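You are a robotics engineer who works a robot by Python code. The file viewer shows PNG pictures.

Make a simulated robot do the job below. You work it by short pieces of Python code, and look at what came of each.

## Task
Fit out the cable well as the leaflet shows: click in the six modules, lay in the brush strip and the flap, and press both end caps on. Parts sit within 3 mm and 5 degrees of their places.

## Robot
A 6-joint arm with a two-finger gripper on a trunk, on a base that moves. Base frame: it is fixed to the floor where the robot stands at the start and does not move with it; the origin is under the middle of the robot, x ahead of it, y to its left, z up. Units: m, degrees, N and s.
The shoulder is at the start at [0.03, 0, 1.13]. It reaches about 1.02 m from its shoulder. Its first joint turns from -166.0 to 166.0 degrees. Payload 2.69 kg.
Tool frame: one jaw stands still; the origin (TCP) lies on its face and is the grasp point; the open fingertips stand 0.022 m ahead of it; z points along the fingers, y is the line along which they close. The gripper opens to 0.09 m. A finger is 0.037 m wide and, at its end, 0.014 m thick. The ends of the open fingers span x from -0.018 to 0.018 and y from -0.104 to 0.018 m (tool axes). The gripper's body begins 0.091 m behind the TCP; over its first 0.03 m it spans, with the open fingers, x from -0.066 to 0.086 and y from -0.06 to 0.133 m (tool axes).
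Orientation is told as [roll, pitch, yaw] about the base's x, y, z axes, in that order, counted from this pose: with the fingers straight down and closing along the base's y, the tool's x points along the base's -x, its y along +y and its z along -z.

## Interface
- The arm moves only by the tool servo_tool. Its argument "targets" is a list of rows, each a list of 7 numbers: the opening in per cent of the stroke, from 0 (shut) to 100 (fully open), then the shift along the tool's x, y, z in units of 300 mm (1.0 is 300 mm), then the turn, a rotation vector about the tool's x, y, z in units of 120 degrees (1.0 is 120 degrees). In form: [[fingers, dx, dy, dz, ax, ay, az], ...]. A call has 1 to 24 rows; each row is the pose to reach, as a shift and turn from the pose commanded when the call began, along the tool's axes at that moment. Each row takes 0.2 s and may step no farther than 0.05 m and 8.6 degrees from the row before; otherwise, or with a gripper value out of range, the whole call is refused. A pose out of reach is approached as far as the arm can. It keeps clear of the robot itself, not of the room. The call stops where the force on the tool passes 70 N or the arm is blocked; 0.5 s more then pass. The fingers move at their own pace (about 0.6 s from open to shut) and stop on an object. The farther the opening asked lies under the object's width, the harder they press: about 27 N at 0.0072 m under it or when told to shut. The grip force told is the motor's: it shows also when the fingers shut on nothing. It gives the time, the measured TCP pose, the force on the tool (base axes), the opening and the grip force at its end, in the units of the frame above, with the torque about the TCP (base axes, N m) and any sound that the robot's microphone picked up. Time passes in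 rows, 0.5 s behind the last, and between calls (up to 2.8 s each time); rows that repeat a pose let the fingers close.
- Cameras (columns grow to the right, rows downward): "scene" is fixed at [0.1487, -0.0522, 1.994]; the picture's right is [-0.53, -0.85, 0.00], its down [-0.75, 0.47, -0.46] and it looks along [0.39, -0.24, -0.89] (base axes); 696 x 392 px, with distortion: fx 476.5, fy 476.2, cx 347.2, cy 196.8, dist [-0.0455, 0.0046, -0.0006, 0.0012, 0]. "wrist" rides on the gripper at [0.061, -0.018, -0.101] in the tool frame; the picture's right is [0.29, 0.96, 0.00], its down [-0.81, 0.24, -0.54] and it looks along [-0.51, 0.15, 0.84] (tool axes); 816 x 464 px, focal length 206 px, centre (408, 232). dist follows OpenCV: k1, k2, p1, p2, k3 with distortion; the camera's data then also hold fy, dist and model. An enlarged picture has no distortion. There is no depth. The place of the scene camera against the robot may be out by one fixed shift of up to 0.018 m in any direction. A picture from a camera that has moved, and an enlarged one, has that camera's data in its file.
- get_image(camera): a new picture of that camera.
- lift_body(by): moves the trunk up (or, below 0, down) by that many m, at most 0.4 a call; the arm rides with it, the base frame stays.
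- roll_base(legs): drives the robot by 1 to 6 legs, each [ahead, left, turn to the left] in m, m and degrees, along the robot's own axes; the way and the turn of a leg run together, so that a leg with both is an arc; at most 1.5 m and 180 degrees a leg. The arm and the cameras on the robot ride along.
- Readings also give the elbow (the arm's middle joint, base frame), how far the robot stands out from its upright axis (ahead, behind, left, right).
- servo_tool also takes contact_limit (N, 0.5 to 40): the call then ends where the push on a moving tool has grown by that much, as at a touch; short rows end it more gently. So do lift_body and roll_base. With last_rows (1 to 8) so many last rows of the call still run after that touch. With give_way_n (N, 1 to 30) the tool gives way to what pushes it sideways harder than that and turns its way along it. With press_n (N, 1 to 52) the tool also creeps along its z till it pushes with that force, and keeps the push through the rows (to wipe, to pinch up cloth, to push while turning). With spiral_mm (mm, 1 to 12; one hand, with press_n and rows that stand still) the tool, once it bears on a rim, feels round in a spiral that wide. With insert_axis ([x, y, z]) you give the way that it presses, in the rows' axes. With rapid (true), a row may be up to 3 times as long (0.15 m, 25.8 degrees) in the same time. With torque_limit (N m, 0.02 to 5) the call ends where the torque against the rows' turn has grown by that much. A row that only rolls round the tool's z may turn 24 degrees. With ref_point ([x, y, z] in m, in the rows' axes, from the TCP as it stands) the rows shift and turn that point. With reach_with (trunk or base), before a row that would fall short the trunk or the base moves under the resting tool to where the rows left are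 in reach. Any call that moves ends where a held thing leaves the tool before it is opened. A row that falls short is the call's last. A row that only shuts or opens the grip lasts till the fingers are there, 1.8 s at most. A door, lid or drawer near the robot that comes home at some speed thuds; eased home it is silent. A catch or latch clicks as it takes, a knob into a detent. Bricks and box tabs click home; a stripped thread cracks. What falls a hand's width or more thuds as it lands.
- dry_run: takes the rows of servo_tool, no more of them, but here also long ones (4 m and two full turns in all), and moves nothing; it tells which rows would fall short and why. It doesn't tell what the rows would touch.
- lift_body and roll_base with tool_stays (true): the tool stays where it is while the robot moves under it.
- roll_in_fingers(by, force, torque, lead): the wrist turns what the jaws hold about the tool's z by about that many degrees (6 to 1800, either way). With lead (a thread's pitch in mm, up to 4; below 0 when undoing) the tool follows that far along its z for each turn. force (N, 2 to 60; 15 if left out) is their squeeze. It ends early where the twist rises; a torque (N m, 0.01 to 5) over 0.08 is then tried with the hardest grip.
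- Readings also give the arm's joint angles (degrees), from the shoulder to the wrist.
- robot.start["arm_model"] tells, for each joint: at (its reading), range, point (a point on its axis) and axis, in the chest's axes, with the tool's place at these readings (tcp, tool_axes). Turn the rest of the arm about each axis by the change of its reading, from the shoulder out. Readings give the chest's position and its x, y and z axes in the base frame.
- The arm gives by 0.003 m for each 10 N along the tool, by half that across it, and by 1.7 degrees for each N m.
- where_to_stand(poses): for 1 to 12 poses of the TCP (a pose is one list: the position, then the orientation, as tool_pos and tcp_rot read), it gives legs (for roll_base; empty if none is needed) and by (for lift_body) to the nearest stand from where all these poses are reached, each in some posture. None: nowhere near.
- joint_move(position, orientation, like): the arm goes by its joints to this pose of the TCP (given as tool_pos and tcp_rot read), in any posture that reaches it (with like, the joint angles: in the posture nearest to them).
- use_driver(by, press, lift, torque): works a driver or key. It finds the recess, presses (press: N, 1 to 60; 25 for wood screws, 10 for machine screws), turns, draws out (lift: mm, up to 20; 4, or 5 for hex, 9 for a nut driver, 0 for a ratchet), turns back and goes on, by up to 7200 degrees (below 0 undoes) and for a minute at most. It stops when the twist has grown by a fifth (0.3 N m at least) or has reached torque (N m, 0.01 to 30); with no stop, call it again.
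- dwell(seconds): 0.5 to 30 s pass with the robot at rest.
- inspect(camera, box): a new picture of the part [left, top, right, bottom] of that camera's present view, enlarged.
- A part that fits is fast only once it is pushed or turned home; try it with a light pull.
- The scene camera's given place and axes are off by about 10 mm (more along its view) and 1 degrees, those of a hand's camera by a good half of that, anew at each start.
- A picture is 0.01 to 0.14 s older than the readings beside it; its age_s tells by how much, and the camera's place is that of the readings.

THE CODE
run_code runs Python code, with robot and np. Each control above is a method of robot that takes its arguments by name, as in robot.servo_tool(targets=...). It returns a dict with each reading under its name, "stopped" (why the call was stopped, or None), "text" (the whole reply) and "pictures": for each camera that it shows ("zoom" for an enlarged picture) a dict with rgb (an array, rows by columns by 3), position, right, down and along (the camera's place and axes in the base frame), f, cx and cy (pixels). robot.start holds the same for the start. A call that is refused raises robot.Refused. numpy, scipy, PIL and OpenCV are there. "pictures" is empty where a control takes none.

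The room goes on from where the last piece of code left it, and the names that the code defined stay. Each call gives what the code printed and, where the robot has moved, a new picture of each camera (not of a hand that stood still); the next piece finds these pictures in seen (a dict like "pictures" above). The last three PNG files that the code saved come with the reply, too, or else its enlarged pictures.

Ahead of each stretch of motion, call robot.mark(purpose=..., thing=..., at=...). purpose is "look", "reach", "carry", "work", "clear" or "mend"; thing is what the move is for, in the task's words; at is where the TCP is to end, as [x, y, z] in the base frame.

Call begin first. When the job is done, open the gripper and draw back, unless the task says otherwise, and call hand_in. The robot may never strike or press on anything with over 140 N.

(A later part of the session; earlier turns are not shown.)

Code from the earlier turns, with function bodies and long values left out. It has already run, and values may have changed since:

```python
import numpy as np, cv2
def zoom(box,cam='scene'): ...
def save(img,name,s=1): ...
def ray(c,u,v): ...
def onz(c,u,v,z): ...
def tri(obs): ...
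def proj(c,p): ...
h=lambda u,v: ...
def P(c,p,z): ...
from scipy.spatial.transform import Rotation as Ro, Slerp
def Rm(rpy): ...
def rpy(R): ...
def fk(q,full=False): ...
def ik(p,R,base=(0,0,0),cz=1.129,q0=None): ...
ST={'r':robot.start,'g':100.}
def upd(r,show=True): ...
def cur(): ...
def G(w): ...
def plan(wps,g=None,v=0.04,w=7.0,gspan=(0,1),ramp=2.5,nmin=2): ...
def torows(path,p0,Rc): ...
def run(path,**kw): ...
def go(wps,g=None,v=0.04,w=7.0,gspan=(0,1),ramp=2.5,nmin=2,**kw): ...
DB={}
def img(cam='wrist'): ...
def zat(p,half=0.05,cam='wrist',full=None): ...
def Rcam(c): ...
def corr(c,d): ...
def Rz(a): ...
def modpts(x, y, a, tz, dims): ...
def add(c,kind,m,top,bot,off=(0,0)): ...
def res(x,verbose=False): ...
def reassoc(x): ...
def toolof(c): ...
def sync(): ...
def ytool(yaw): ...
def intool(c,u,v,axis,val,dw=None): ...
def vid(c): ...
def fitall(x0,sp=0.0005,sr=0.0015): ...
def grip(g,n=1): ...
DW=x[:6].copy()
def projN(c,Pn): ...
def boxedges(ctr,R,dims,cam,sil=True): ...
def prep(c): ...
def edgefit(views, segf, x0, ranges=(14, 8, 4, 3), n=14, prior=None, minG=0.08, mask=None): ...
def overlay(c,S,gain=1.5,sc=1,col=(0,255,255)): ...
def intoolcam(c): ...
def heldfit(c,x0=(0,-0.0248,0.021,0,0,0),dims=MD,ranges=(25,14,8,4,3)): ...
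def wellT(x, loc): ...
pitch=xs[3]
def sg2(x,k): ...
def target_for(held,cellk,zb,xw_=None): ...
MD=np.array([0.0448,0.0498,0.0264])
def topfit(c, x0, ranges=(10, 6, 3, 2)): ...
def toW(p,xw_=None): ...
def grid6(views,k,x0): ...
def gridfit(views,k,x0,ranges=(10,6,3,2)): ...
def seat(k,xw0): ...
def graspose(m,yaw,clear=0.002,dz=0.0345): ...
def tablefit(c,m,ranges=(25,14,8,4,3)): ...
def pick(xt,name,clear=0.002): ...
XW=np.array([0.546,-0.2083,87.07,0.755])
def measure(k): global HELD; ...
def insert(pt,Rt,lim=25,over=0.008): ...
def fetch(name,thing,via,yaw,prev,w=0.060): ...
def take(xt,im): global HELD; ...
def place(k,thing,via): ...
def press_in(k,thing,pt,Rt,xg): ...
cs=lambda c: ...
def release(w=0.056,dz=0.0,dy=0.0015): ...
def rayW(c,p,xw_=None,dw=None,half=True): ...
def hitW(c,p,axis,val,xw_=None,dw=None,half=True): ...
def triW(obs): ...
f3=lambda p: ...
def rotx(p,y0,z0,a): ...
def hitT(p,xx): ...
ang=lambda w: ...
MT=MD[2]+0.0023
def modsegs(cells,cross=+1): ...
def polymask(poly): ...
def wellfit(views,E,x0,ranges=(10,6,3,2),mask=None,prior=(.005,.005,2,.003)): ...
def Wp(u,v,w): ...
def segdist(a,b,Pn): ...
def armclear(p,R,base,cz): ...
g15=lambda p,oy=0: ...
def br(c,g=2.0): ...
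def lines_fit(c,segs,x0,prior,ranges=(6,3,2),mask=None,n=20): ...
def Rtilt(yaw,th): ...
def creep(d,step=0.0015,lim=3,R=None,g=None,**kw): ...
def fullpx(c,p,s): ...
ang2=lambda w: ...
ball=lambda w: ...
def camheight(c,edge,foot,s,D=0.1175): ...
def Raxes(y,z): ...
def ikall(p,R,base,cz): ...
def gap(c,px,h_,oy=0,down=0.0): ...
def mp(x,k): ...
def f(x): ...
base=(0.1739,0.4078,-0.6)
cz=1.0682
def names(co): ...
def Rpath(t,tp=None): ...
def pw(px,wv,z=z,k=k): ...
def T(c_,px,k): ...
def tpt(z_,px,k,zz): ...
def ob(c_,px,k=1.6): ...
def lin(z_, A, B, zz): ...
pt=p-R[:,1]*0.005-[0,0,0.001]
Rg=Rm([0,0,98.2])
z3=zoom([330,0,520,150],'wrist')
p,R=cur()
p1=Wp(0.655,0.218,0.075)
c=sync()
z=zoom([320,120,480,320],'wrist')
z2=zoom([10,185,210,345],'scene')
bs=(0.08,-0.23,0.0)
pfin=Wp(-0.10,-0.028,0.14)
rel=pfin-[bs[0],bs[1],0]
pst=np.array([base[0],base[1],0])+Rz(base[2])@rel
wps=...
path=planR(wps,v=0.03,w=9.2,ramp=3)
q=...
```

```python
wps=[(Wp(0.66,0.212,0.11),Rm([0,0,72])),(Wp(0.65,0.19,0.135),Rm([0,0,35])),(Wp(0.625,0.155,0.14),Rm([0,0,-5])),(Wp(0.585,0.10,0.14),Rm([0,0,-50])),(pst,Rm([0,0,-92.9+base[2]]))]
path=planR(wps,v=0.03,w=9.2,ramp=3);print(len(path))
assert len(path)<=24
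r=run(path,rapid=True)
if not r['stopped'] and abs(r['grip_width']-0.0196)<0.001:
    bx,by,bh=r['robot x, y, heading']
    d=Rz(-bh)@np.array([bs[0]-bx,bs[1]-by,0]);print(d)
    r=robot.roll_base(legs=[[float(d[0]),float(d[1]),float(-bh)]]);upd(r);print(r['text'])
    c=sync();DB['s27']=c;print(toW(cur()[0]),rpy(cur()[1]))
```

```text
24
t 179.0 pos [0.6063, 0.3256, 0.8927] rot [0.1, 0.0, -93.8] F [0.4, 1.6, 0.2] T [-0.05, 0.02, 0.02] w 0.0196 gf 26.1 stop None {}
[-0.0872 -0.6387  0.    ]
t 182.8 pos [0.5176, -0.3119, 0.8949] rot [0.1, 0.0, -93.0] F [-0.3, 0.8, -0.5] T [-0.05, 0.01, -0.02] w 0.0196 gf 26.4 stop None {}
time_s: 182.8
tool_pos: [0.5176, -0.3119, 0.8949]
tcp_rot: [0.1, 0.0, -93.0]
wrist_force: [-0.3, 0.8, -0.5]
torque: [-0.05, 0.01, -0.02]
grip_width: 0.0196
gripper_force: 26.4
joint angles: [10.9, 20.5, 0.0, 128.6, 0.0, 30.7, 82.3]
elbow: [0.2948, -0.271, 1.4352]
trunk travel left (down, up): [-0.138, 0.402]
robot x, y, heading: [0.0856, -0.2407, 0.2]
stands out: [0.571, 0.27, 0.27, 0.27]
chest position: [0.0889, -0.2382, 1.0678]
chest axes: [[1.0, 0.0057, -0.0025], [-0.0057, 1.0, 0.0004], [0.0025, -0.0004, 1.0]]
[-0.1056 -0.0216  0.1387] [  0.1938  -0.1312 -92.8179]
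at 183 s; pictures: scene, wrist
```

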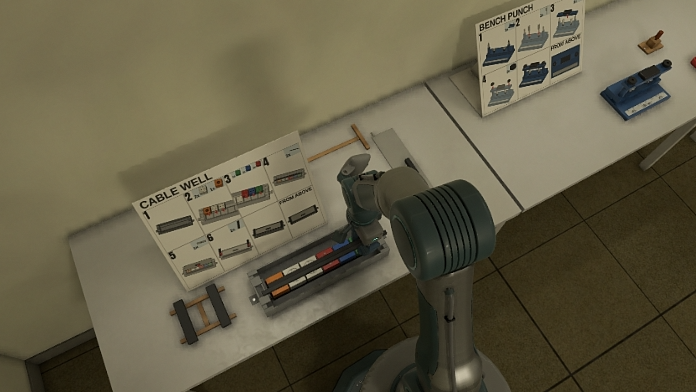

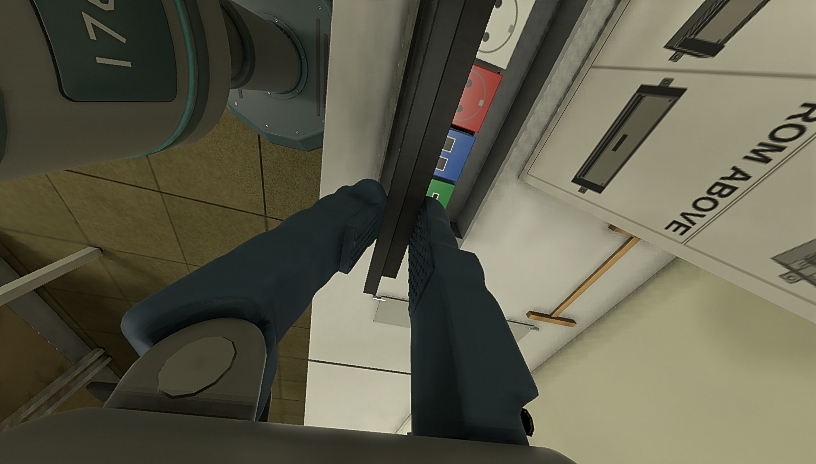

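```python
zl=zoom([555,60,705,210],'wrist');save(br(zl,1.8),'zl.png',1.6);DB['leaf_above2']=zl
zw=zoom([330,0,600,260],'wrist');DB['s27w']=zw
save(br(zw,2.0),'zw.png',1.6)
zs=zoom([235,195,405,325],'scene');save(br(zs,1.6),'zs.png',1.8);DB['s27s']=zs
```

```text
at 183 s; pictures: zl.png, zw.png, zs.png
```

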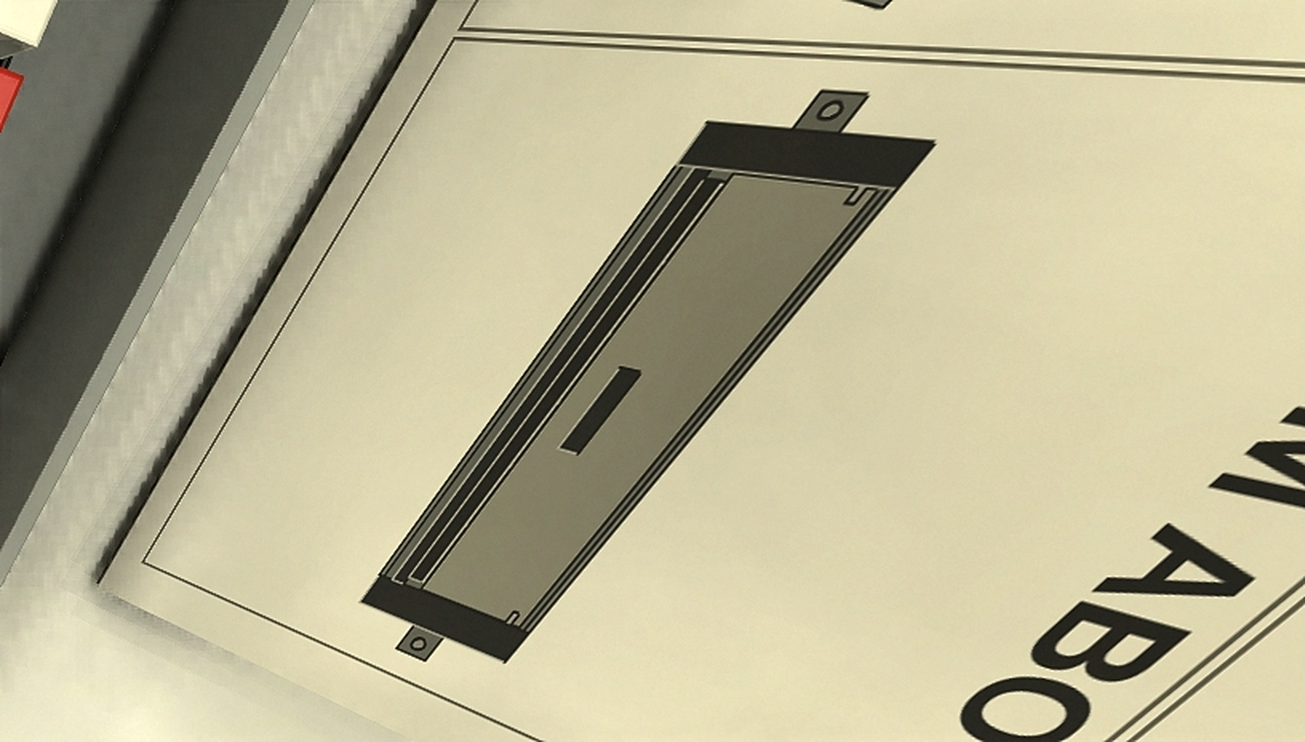

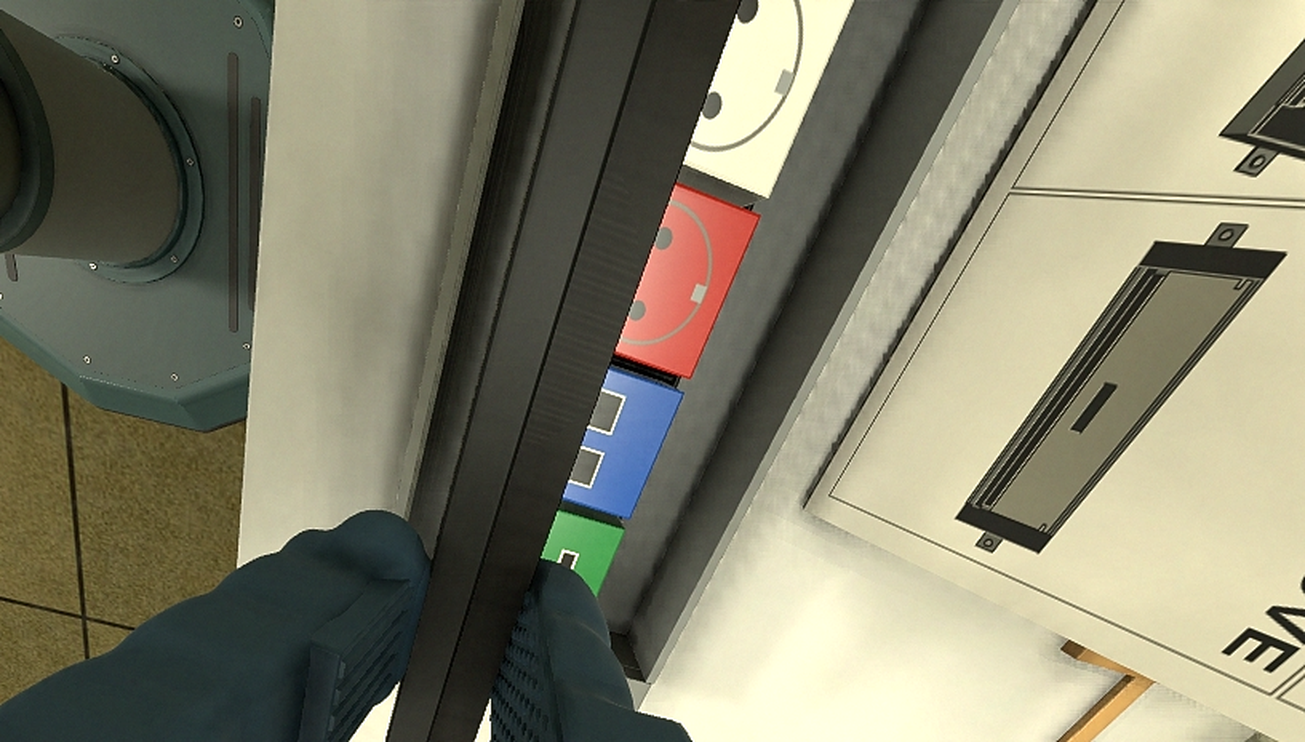

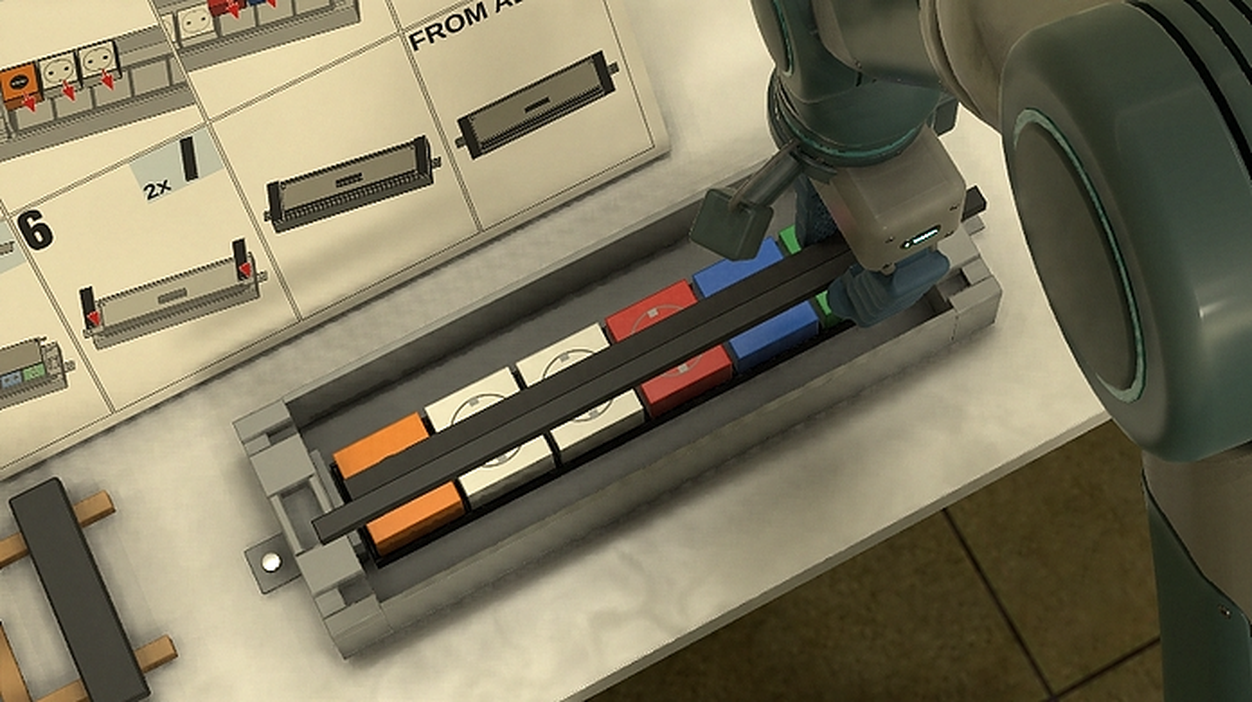

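```python
print(MD,MT,pitch)
zw=DB['s27w'];cw=corr(zw,DW)
def wellE(u0,u1,cells):
    E=[]
    for v_ in (-0.055,0.055,0.058,-0.058): E.append([[u0,v_,0.040],[u1,v_,0.040]])
    a,b=MD[0]/2,MD[1]/2
    for i in cells:
        uc=(2.5-i)*pitch-0.0004
        E+=[[[uc-a,b-.0002,MT],[uc+a,b-.0002,MT]],[[uc+a,0.005,MT],[uc+a,b,MT]],[[uc-a,0.005,MT],[uc-a,b,MT]]]
    return E
E=wellE(-0.11,0.03,[2,3,4])
xx,info,sg=wellfit([cw],E,XW,ranges=(12,6,3,2));print(xx,info['med'],info['inl'],np.array(XW))
save(overlay(cw,sg(xx,0),2.0,1.6),'o.png')
# strip in the hand
z=zoom([320,120,480,320],'wrist');z3=zoom([330,0,520,150],'wrist');DB['s27z']=z;DB['s27t']=z3
save(br(z,3.0),'z.png',1.6);save(br(z3,3.0),'z3.png',1.6)
```

```text
[0.0448 0.0498 0.0264] 0.0287 0.049135929463034245
[ 0.5498 -0.2104 87.3466  0.7528] 0.44 0.85 [ 0.546  -0.2083 87.07    0.755 ]
at 183 s; pictures: o.png, z.png, z3.png
```

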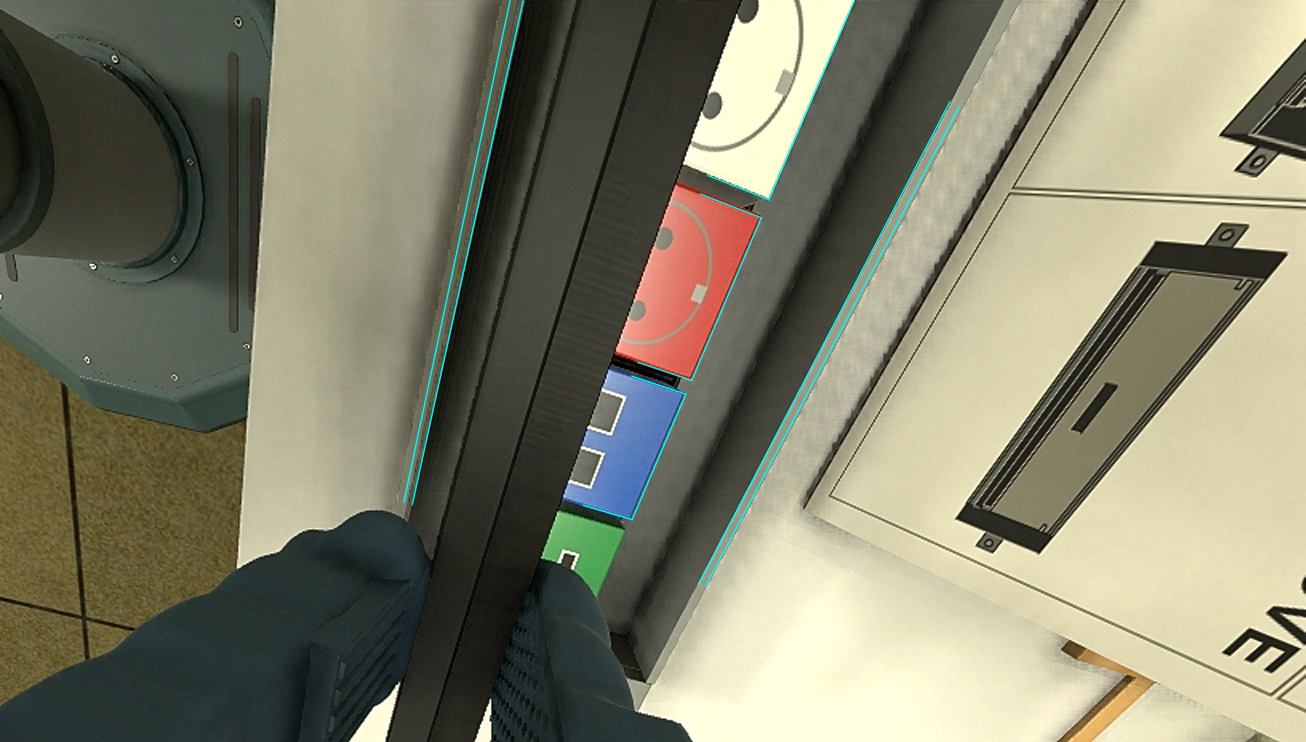

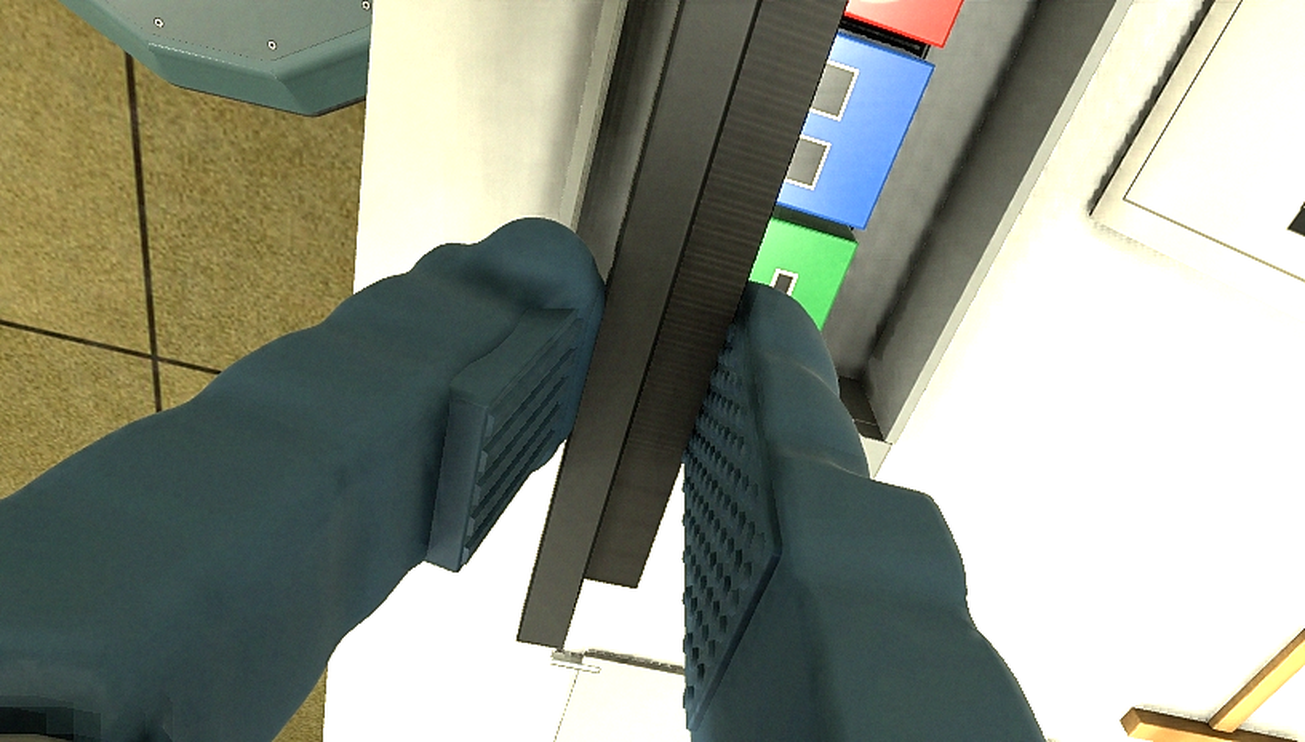

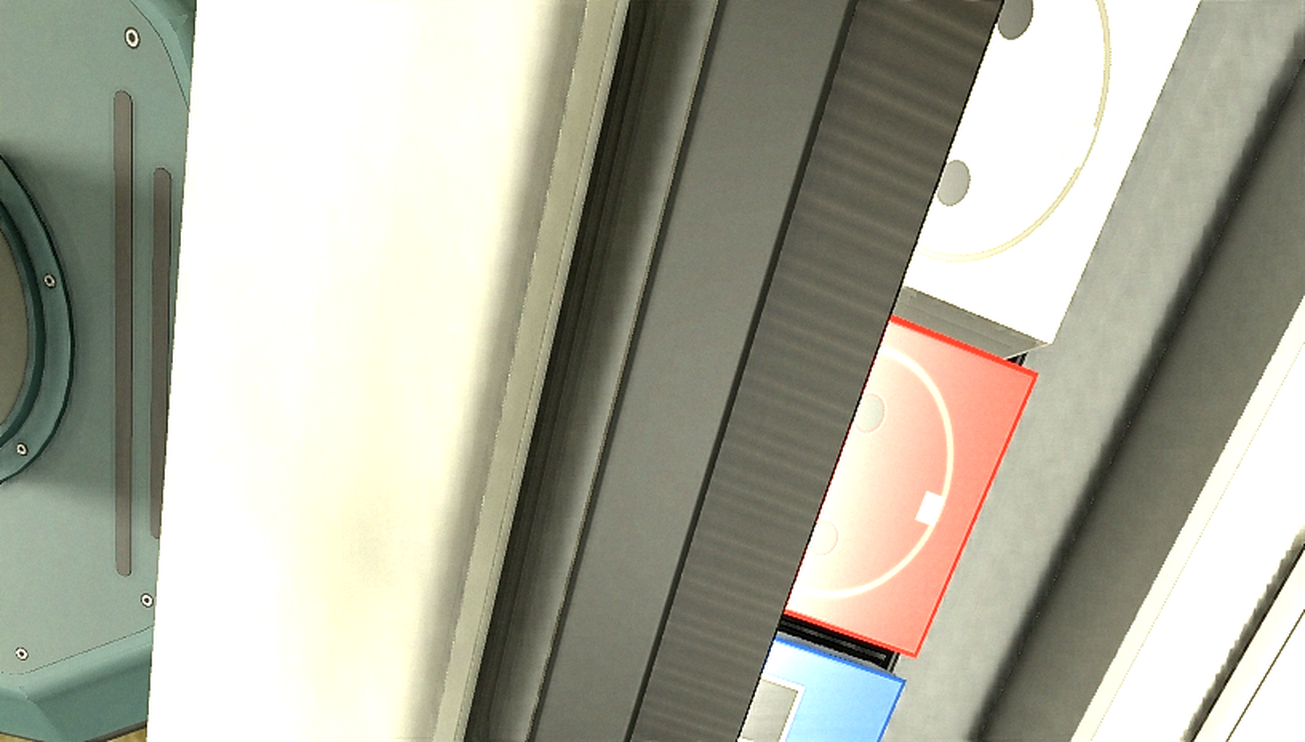

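```python
ZT=0.0090
def sp(nm,z_,px,dz=0): 
    P_=tpt(z_,px,1.6,ZT+dz);print(nm,P_.round(4));return P_
b0=sp('back',z3,(715,0),0.0006);b1=sp('back',z3,(528,741),0.0006);b2=sp('back',z,(517,641),0.0006)
f0=sp('front',z3,(857,0),0.0006);f1=sp('front',z3,(629,741),0.0006);f2=sp('front',z,(563,647),0.0006)
r0=sp('brush',z3,(1004,0),0.001);r1=sp('brush',z3,(737,741),0.001);r2=sp('brush',z,(637,587),0.001)
for nm,Q in [('back',[b0,b1,b2]),('front',[f0,f1,f2]),('brush',[r0,r1,r2])]:
    Q=np.array(Q);k_=np.polyfit(Q[:,0],Q[:,1],1);print(nm,np.degrees(k_[0]).round(3),k_[1].round(4))
# far end seen by the scene camera, relative to the well
zs=DB['s27s'];cS=cs(zs);p,R=cur()
def spx(P_): return (np.array(proj(cS,P_))+.5)*1.8-.5
for nm,t_ in [('far back',[0.2665,-0.0185,ZT]),('far front',[0.2665,-0.0086,ZT]),('near back',[-0.0685,-0.0185,ZT]),('near front',[-0.0685,-0.0086,ZT])]:
    print(nm,spx(p+R@t_).round(1))
for nm,t_ in [('blockFL',[0.181,-0.058,0.0425]),('blockRL',[0.181,0.058,0.0425]),('blockFR',[-0.181,-0.058,0.0425]),('notch in f',[0.155,-0.0473,0.0425]),('notch in r',[0.155,-0.0372,0.0425]),('notch stop f',[0.169,-0.0473,0.0425]),('notch stop r',[0.169,-0.0372,0.0425])]:
    print(nm,spx(wellT(xx,t_)).round(1),spx(Wp(*t_)).round(1))
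zs2=zoom([258,268,318,322],'scene');DB['s27s2']=zs2;save(br(zs2,1.8),'zs.png',1.8)
```

```text
back [ 0.0956 -0.0192  0.0096]
back [ 0.0405 -0.0191  0.0096]
back [-0.0698 -0.019   0.0096]
front [ 0.0987 -0.0089  0.0096]
front [ 0.0435 -0.009   0.0096]
front [-0.069  -0.0092  0.0096]
brush [0.1019 0.0019 0.01  ]
brush [0.0465 0.0018 0.01  ]
brush [-0.0479  0.0016  0.01  ]
back -0.086 -0.019
front 0.114 -0.0091
brush 0.107 0.0017
far back [328.1 532.7]
far front [319.  513.2]
near back [987.  196.3]
near front [976.2 179.1]
blockFL [333.9 629.9] [331.6 636.7]
blockRL [235.3 418.8] [233.9 424.2]
blockFR [1002.   280.7] [1003.6  289. ]
notch in f [375.3 583.2] [373.4 590.1]
notch in r [366.4 564.5] [364.5 571.2]
notch stop f [348.  597.5] [345.9 604.2]
notch stop r [339.1 578.6] [337.1 585.3]
at 183 s; pictures: zs.png
```

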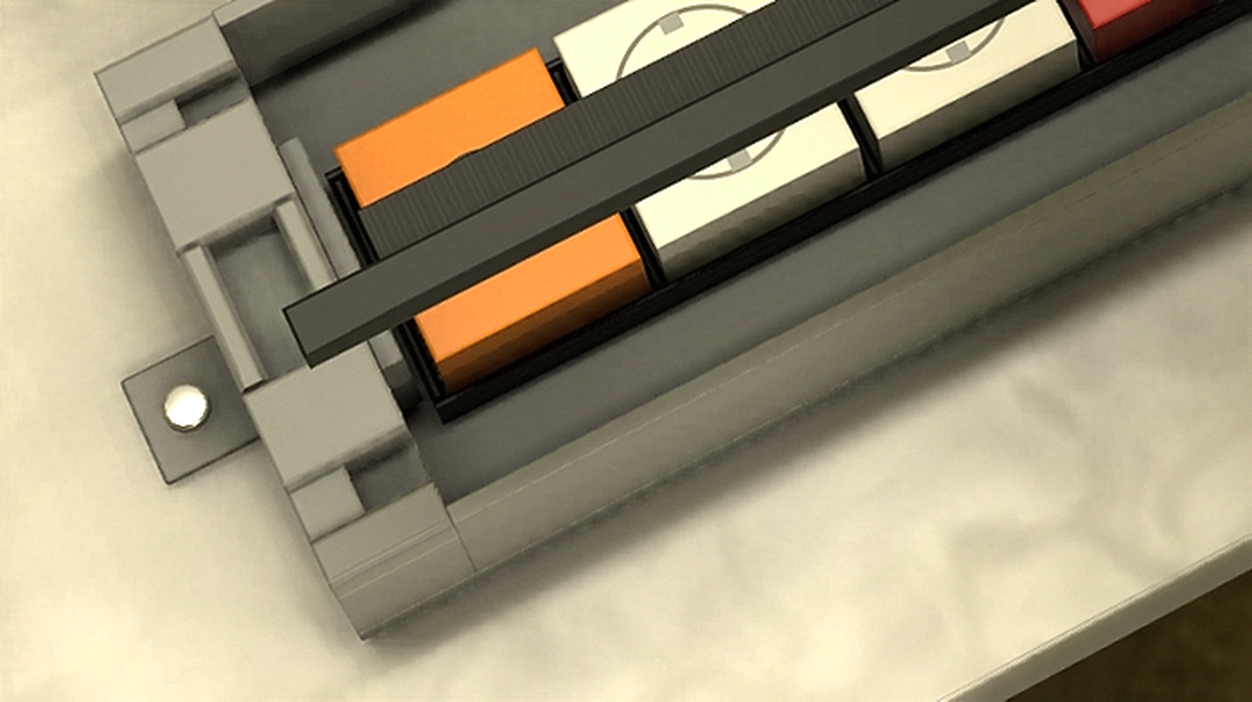

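```python
XS=np.array(xx);XS[2]=87.25
Rp=Rm([0,0,XS[2]-180-0.05])
ph=wellT(XS,[-0.098,-0.0282,0.070])
robot.mark(purpose='carry',thing='brush strip',at=[float(x_) for x_ in wellT(XS,[-0.098,-0.0282,0.058])])
r=go([(ph+[0,0,0.03],Rp),(ph,Rp)],v=0.016,ramp=2.5)
c=sync();DB['s28']=c;print(toW(cur()[0],XS),rpy(cur()[1]))
zw=zoom([330,0,640,280],'wrist');DB['s28w']=zw
z=zoom([345,235,425,305],'wrist');DB['s28z']=z;save(br(z,2.2),'z.png',1.6)
zs2=zoom([258,268,318,322],'scene');DB['s28s']=zs2;save(br(zs2,1.8),'zs.png',1.8)
cw=corr(zw,DW)
def wellE(u0,u1,cells,vs=(-0.055,0.055)):
    E=[[[u0,v_,0.040],[u1,v_,0.040]] for v_ in vs]
    a,b=MD[0]/2,MD[1]/2
    for i in cells:
        uc=(2.5-i)*pitch-0.0004
        E+=[[[uc-a,b-.0002,MT],[uc+a,b-.0002,MT]],[[uc+a,-0.01,MT],[uc+a,b,MT]],[[uc-a,-0.01,MT],[uc-a,b,MT]]]
    return E
xx,info,sg=wellfit([cw],wellE(-0.08,0.01,[3,4]),XS,ranges=(12,6,3,2));print(xx,info['med'],info['inl'],toW(cur()[0],xx))
save(overlay(cw,sg(xx,0),2.0,1.6),'o.png')
```

```text
t 184.5 pos [0.516, -0.3053, 0.8234] rot [0.1, 0.0, -93.0] F [0.2, -0.7, -0.6] T [-0.06, 0.0, 0.0] w 0.0196 gf 26.7 stop None {}
[-0.0981 -0.0295  0.0699] [  0.1465  -0.0665 -92.8623]
[ 0.5472 -0.2104 87.1085  0.7551] 0.21 0.96 [-0.098  -0.0267  0.0676]
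at 185 s; pictures: scene, wrist, z.png, zs.png, o.png
```

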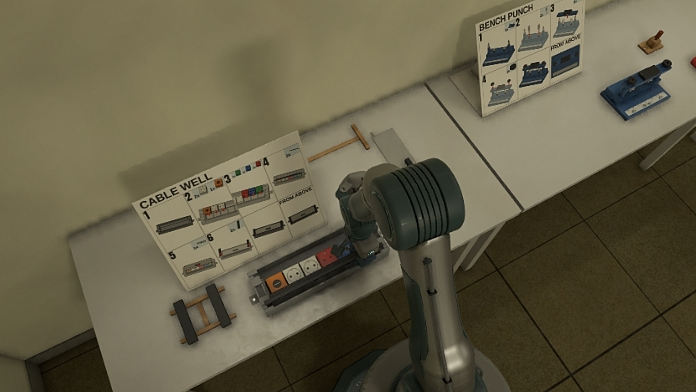

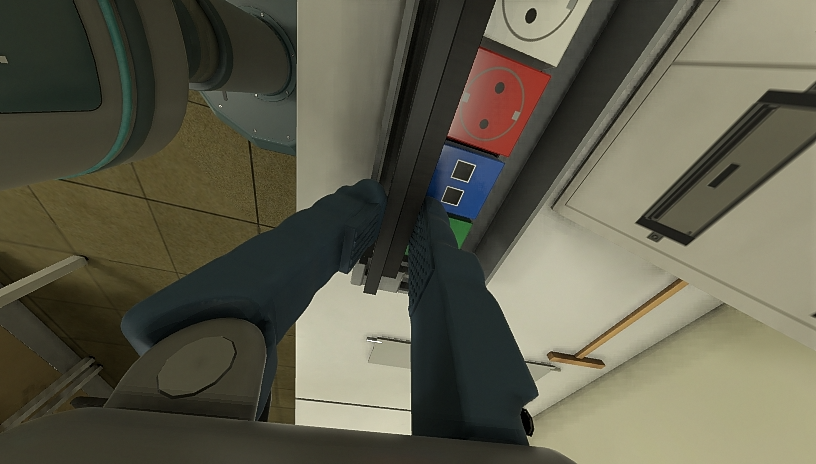

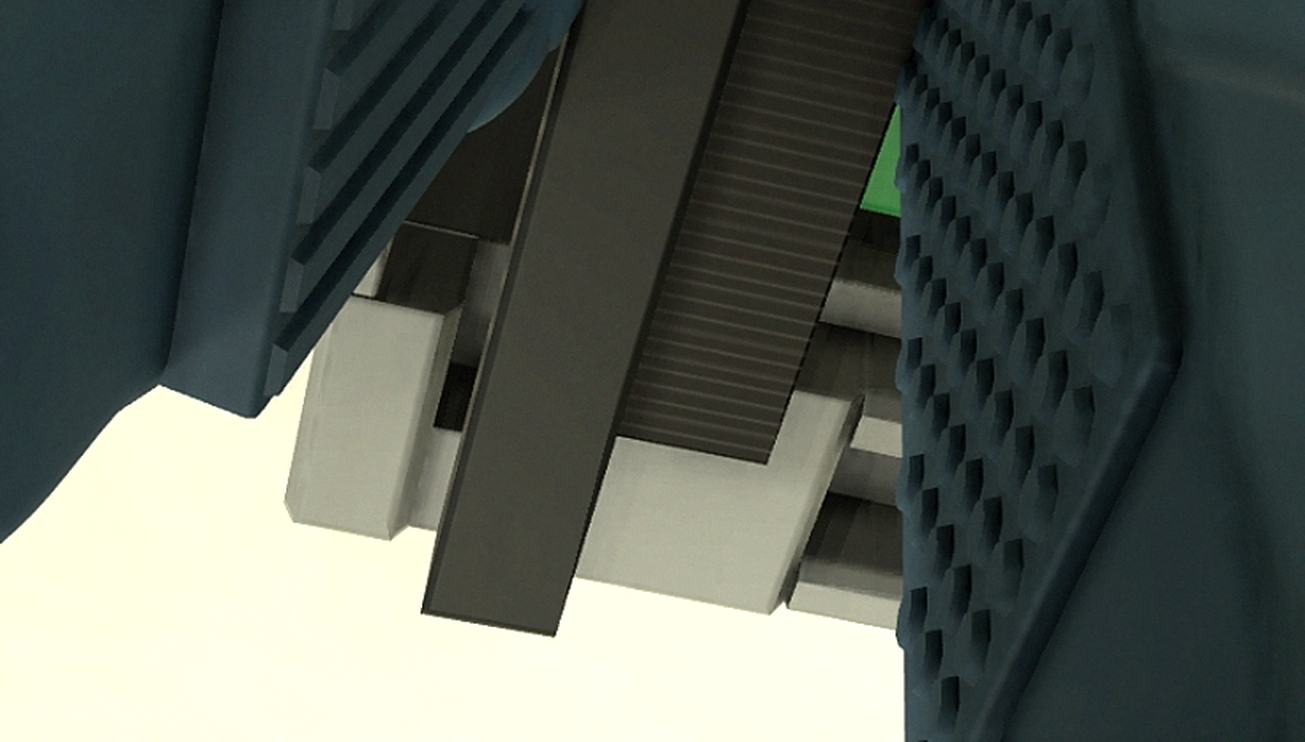

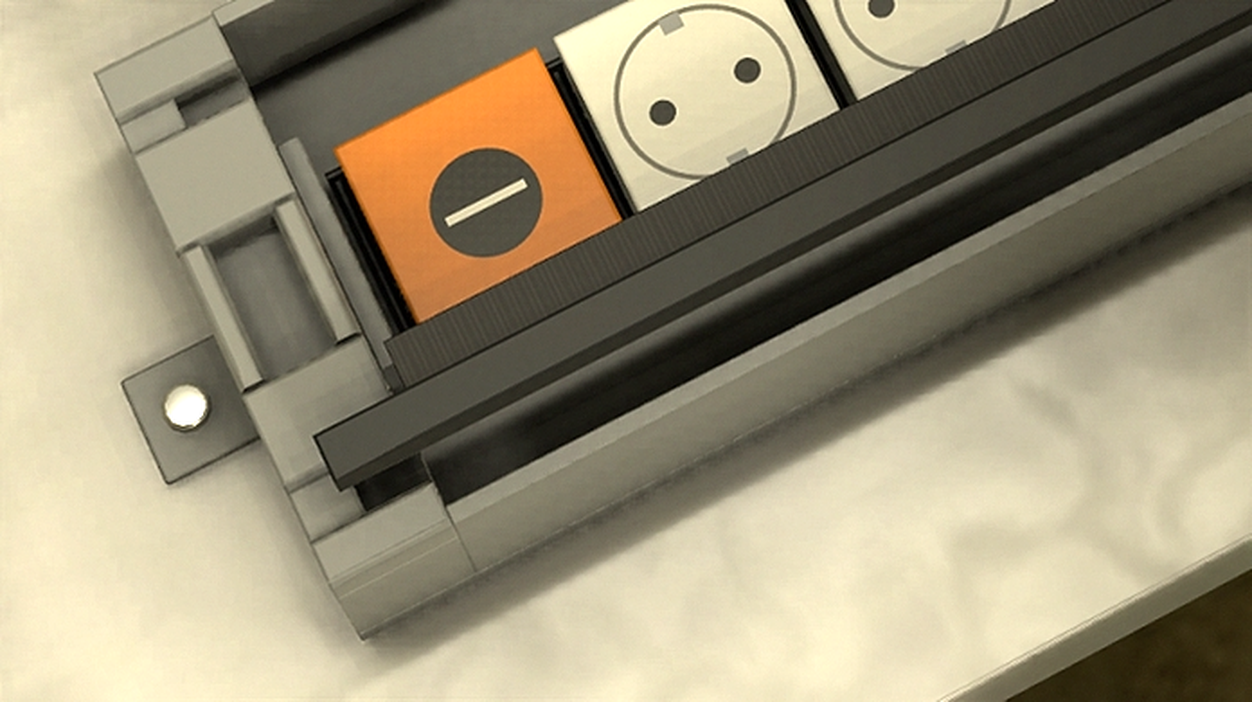

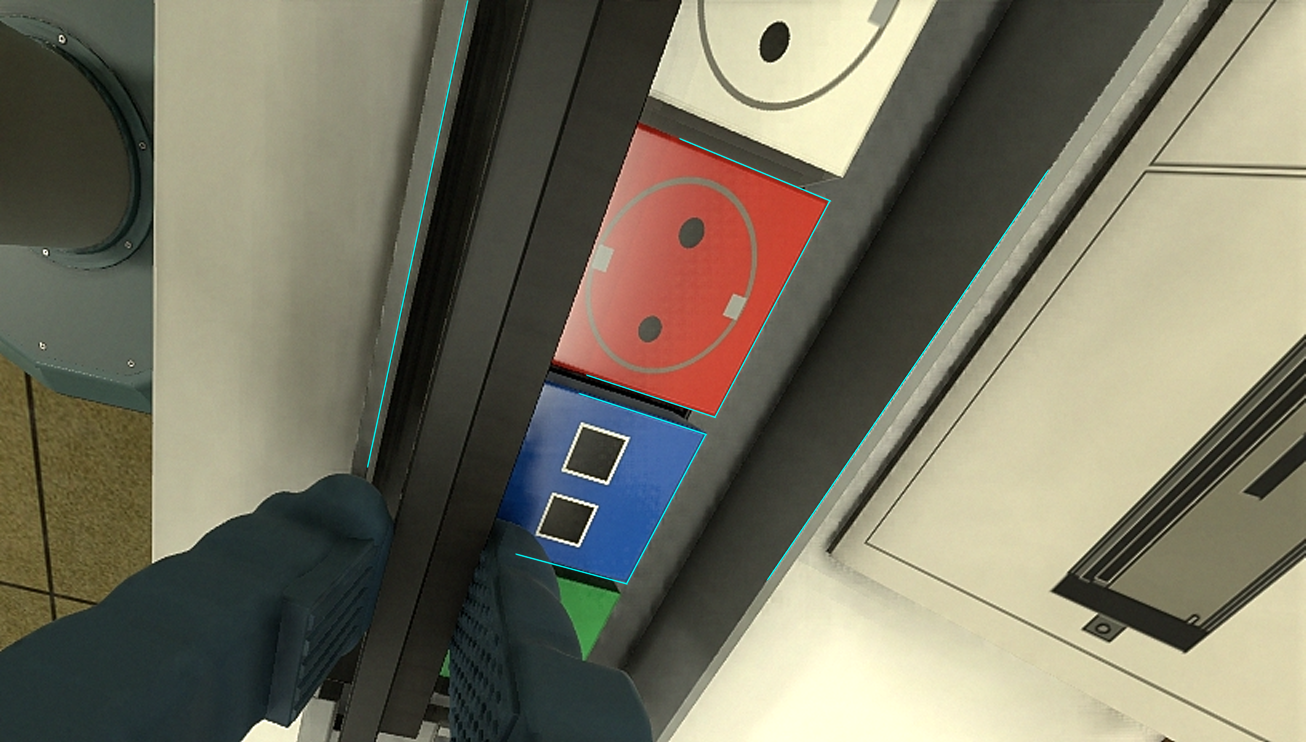

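```python
z=DB['s28z'];pW=toW(cur()[0],xx);print(pW)
for nm,px,wv in [('top f-in',(353,296),.0425),('top r-in',(444,314),.0425),('top r-out',(388,540),.0425),('top f-out',(293,521),.0425),('cham in',(462,303),.0405),('cham out',(408,526),.0405),('floor edge',(478,238),.0335),('stop top',(434,428),.040),('stop foot',(451,363),.0335),('blk in',(850,397),.0425),('blk out',(768,613),.0425),('blk out2',(578,577),.0425)]:
    P_=hitW(z,((px[0]+.5)/1.6-.5,(px[1]+.5)/1.6-.5),2,wv,xw_=xx,half=False);pt=cur()[1].T@(wellT(xx,P_)-cur()[0]);print(nm,P_.round(4),pt.round(4))
for nm,px,dz in [('end b',(421,613),0.0006),('end f',(556,636),0.0006),('back',(569,32),0.0006),('front',(748,0),0.0006),('brush end',(768,464),.001)]:
    P_=sp(nm,z,px,dz);print('    ',toW(cur()[0]+cur()[1]@P_,xx).round(4))
# scene view: local fit on the left block, then the far end
zs2=DB['s28s'];cS=cs(zs2);p,R=cur()
def sw(px,wv): 
    o,d=ray(cS,(px[0]+.5)/1.8-.5,(px[1]+.5)/1.8-.5);o2=toW(o,xx);d2=toW(o+d,xx)-o2;return o2+d2*(wv-o2[2])/d2[2]
for nm,px,wv in [('notch front in',(433,482),.0425),('notch front out',(313,543),.0425),('notch rear out',(288,488),.0425),('blk FL',(331,585),.0425),('blk RL',(94,73),.0425),('orange RL',(336,148),MT),('orange RR',(536,48),MT),('end rear',(314,436),pW[2]-ZT-0.0006),('end front',(332,472),pW[2]-ZT-0.0006),('end bottom',(340,492),pW[2]-ZT-0.008),('brush end',(385,341),pW[2]-ZT-0.001),('rear far',(1168,0),pW[2]-ZT-0.0006)]:
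    print(nm,sw(px,wv).round(4))
```

```text
[-0.098  -0.0267  0.0676]
top f-in [-0.1531 -0.0562  0.0425] [-0.0551 -0.0297  0.0251]
top r-in [-0.153  -0.0493  0.0425] [-0.0549 -0.0227  0.0251]
top r-out [-0.1785 -0.0494  0.0425] [-0.0804 -0.0229  0.0251]
top f-out [-0.1784 -0.0572  0.0425] [-0.0804 -0.0307  0.0251]
cham in [-0.1533 -0.0482  0.0405] [-0.0553 -0.0216  0.0271]
cham out [-0.1786 -0.0481  0.0405] [-0.0806 -0.0216  0.0271]
floor edge [-0.1526 -0.0482  0.0335] [-0.0545 -0.0216  0.0341]
stop top [-0.1675 -0.048   0.04  ] [-0.0695 -0.0214  0.0276]
stop foot [-0.1664 -0.0479  0.0335] [-0.0683 -0.0214  0.0341]
blk in [-0.1527 -0.0172  0.0425] [-0.0546  0.0094  0.0252]
blk out [-0.1783 -0.0172  0.0425] [-0.0803  0.0093  0.0252]
blk out2 [-0.1785 -0.0335  0.0425] [-0.0804 -0.007   0.0252]
end b [-0.07   -0.0191  0.0096]
     [-0.1681 -0.0457  0.058 ]
end f [-0.0697 -0.009   0.0096]
     [-0.1677 -0.0356  0.0581]
back [-0.0161 -0.0191  0.0096]
     [-0.1141 -0.0457  0.058 ]
front [-0.0108 -0.0091  0.0096]
     [-0.1088 -0.0357  0.058 ]
brush end [-0.0486  0.0019  0.01  ]
     [-0.1466 -0.0247  0.0577]
notch front in [ 0.1572 -0.0501  0.0425]
notch front out [ 0.1827 -0.05    0.0425]
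notch rear out [ 0.1826 -0.0378  0.0425]
blk FL [ 0.1829 -0.0591  0.0425]
blk RL [0.1831 0.0579 0.0425]
orange RL [0.1466 0.0254 0.0287]
orange RR [0.1022 0.0254 0.0287]
end rear [ 0.1736 -0.0357  0.058 ]
end front [ 0.1733 -0.0437  0.058 ]
end bottom [ 0.1738 -0.0458  0.0506]
brush end [ 0.1538 -0.025   0.0576]
rear far [-0.0122 -0.0359  0.058 ]
at 185 s; pictures: none, as the robot has not moved
```

```python
XS=np.array(xx);p,R=cur()
Uv_=wellT(XS,[1,0,0])-wellT(XS,[0,0,0]);Vv_=wellT(XS,[0,1,0])-wellT(XS,[0,0,0])
d=-0.0028*Uv_-0.0021*Vv_
path=[(p+d*0.5-[0,0,0.001],R,ST['g']),(p+d-[0,0,0.0025],R,ST['g'])]+[(p+d-[0,0,dz_],R,ST['g']) for dz_ in np.arange(0.004,0.0161,0.001)]
r=robot.servo_tool(targets=torows(path,p,R),contact_limit=2.5);upd(r)
c=sync();DB['s29']=c;print(toW(cur()[0],XS),rpy(cur()[1]))
def look29(tag):
    global z,zs2,zw,xx
    zw=zoom([330,0,640,280],'wrist');DB[tag+'w']=zw
    z=zoom([345,235,425,305],'wrist');DB[tag+'z']=z;save(br(z,2.2),'z.png',1.6)
    zs2=zoom([258,268,318,322],'scene');DB[tag+'s']=zs2;save(br(zs2,1.8),'zs.png',1.8)
    cw=corr(zw,DW)
    xx,info,sg=wellfit([cw],wellE(-0.08,0.0,[3,4]),XS,ranges=(12,6,3,2));print(xx,info['med'],info['inl'],toW(cur()[0],xx))
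    save(overlay(cw,sg(xx,0),2.0,1.6),'o.png')
look29('s29')
```

```text
t 187.8 pos [0.513, -0.3086, 0.8111] rot [0.1, 0.0, -93.0] F [1.6, 0.2, 0.1] T [-0.04, 0.04, 0.0] w 0.0196 gf 26.6 stop stopped in row 14: the force on the tool changed by as much as was asked; the commanded pose now lies on the row's line, as far along as the tool got {}
[-0.1    -0.0275  0.0558] [  0.1376  -0.1387 -92.8826]
[ 0.548  -0.2099 87.0777  0.755 ] 0.21 0.97 [-0.1006 -0.0282  0.0559]
at 188 s; pictures: scene, wrist, z.png, zs.png, o.png
```

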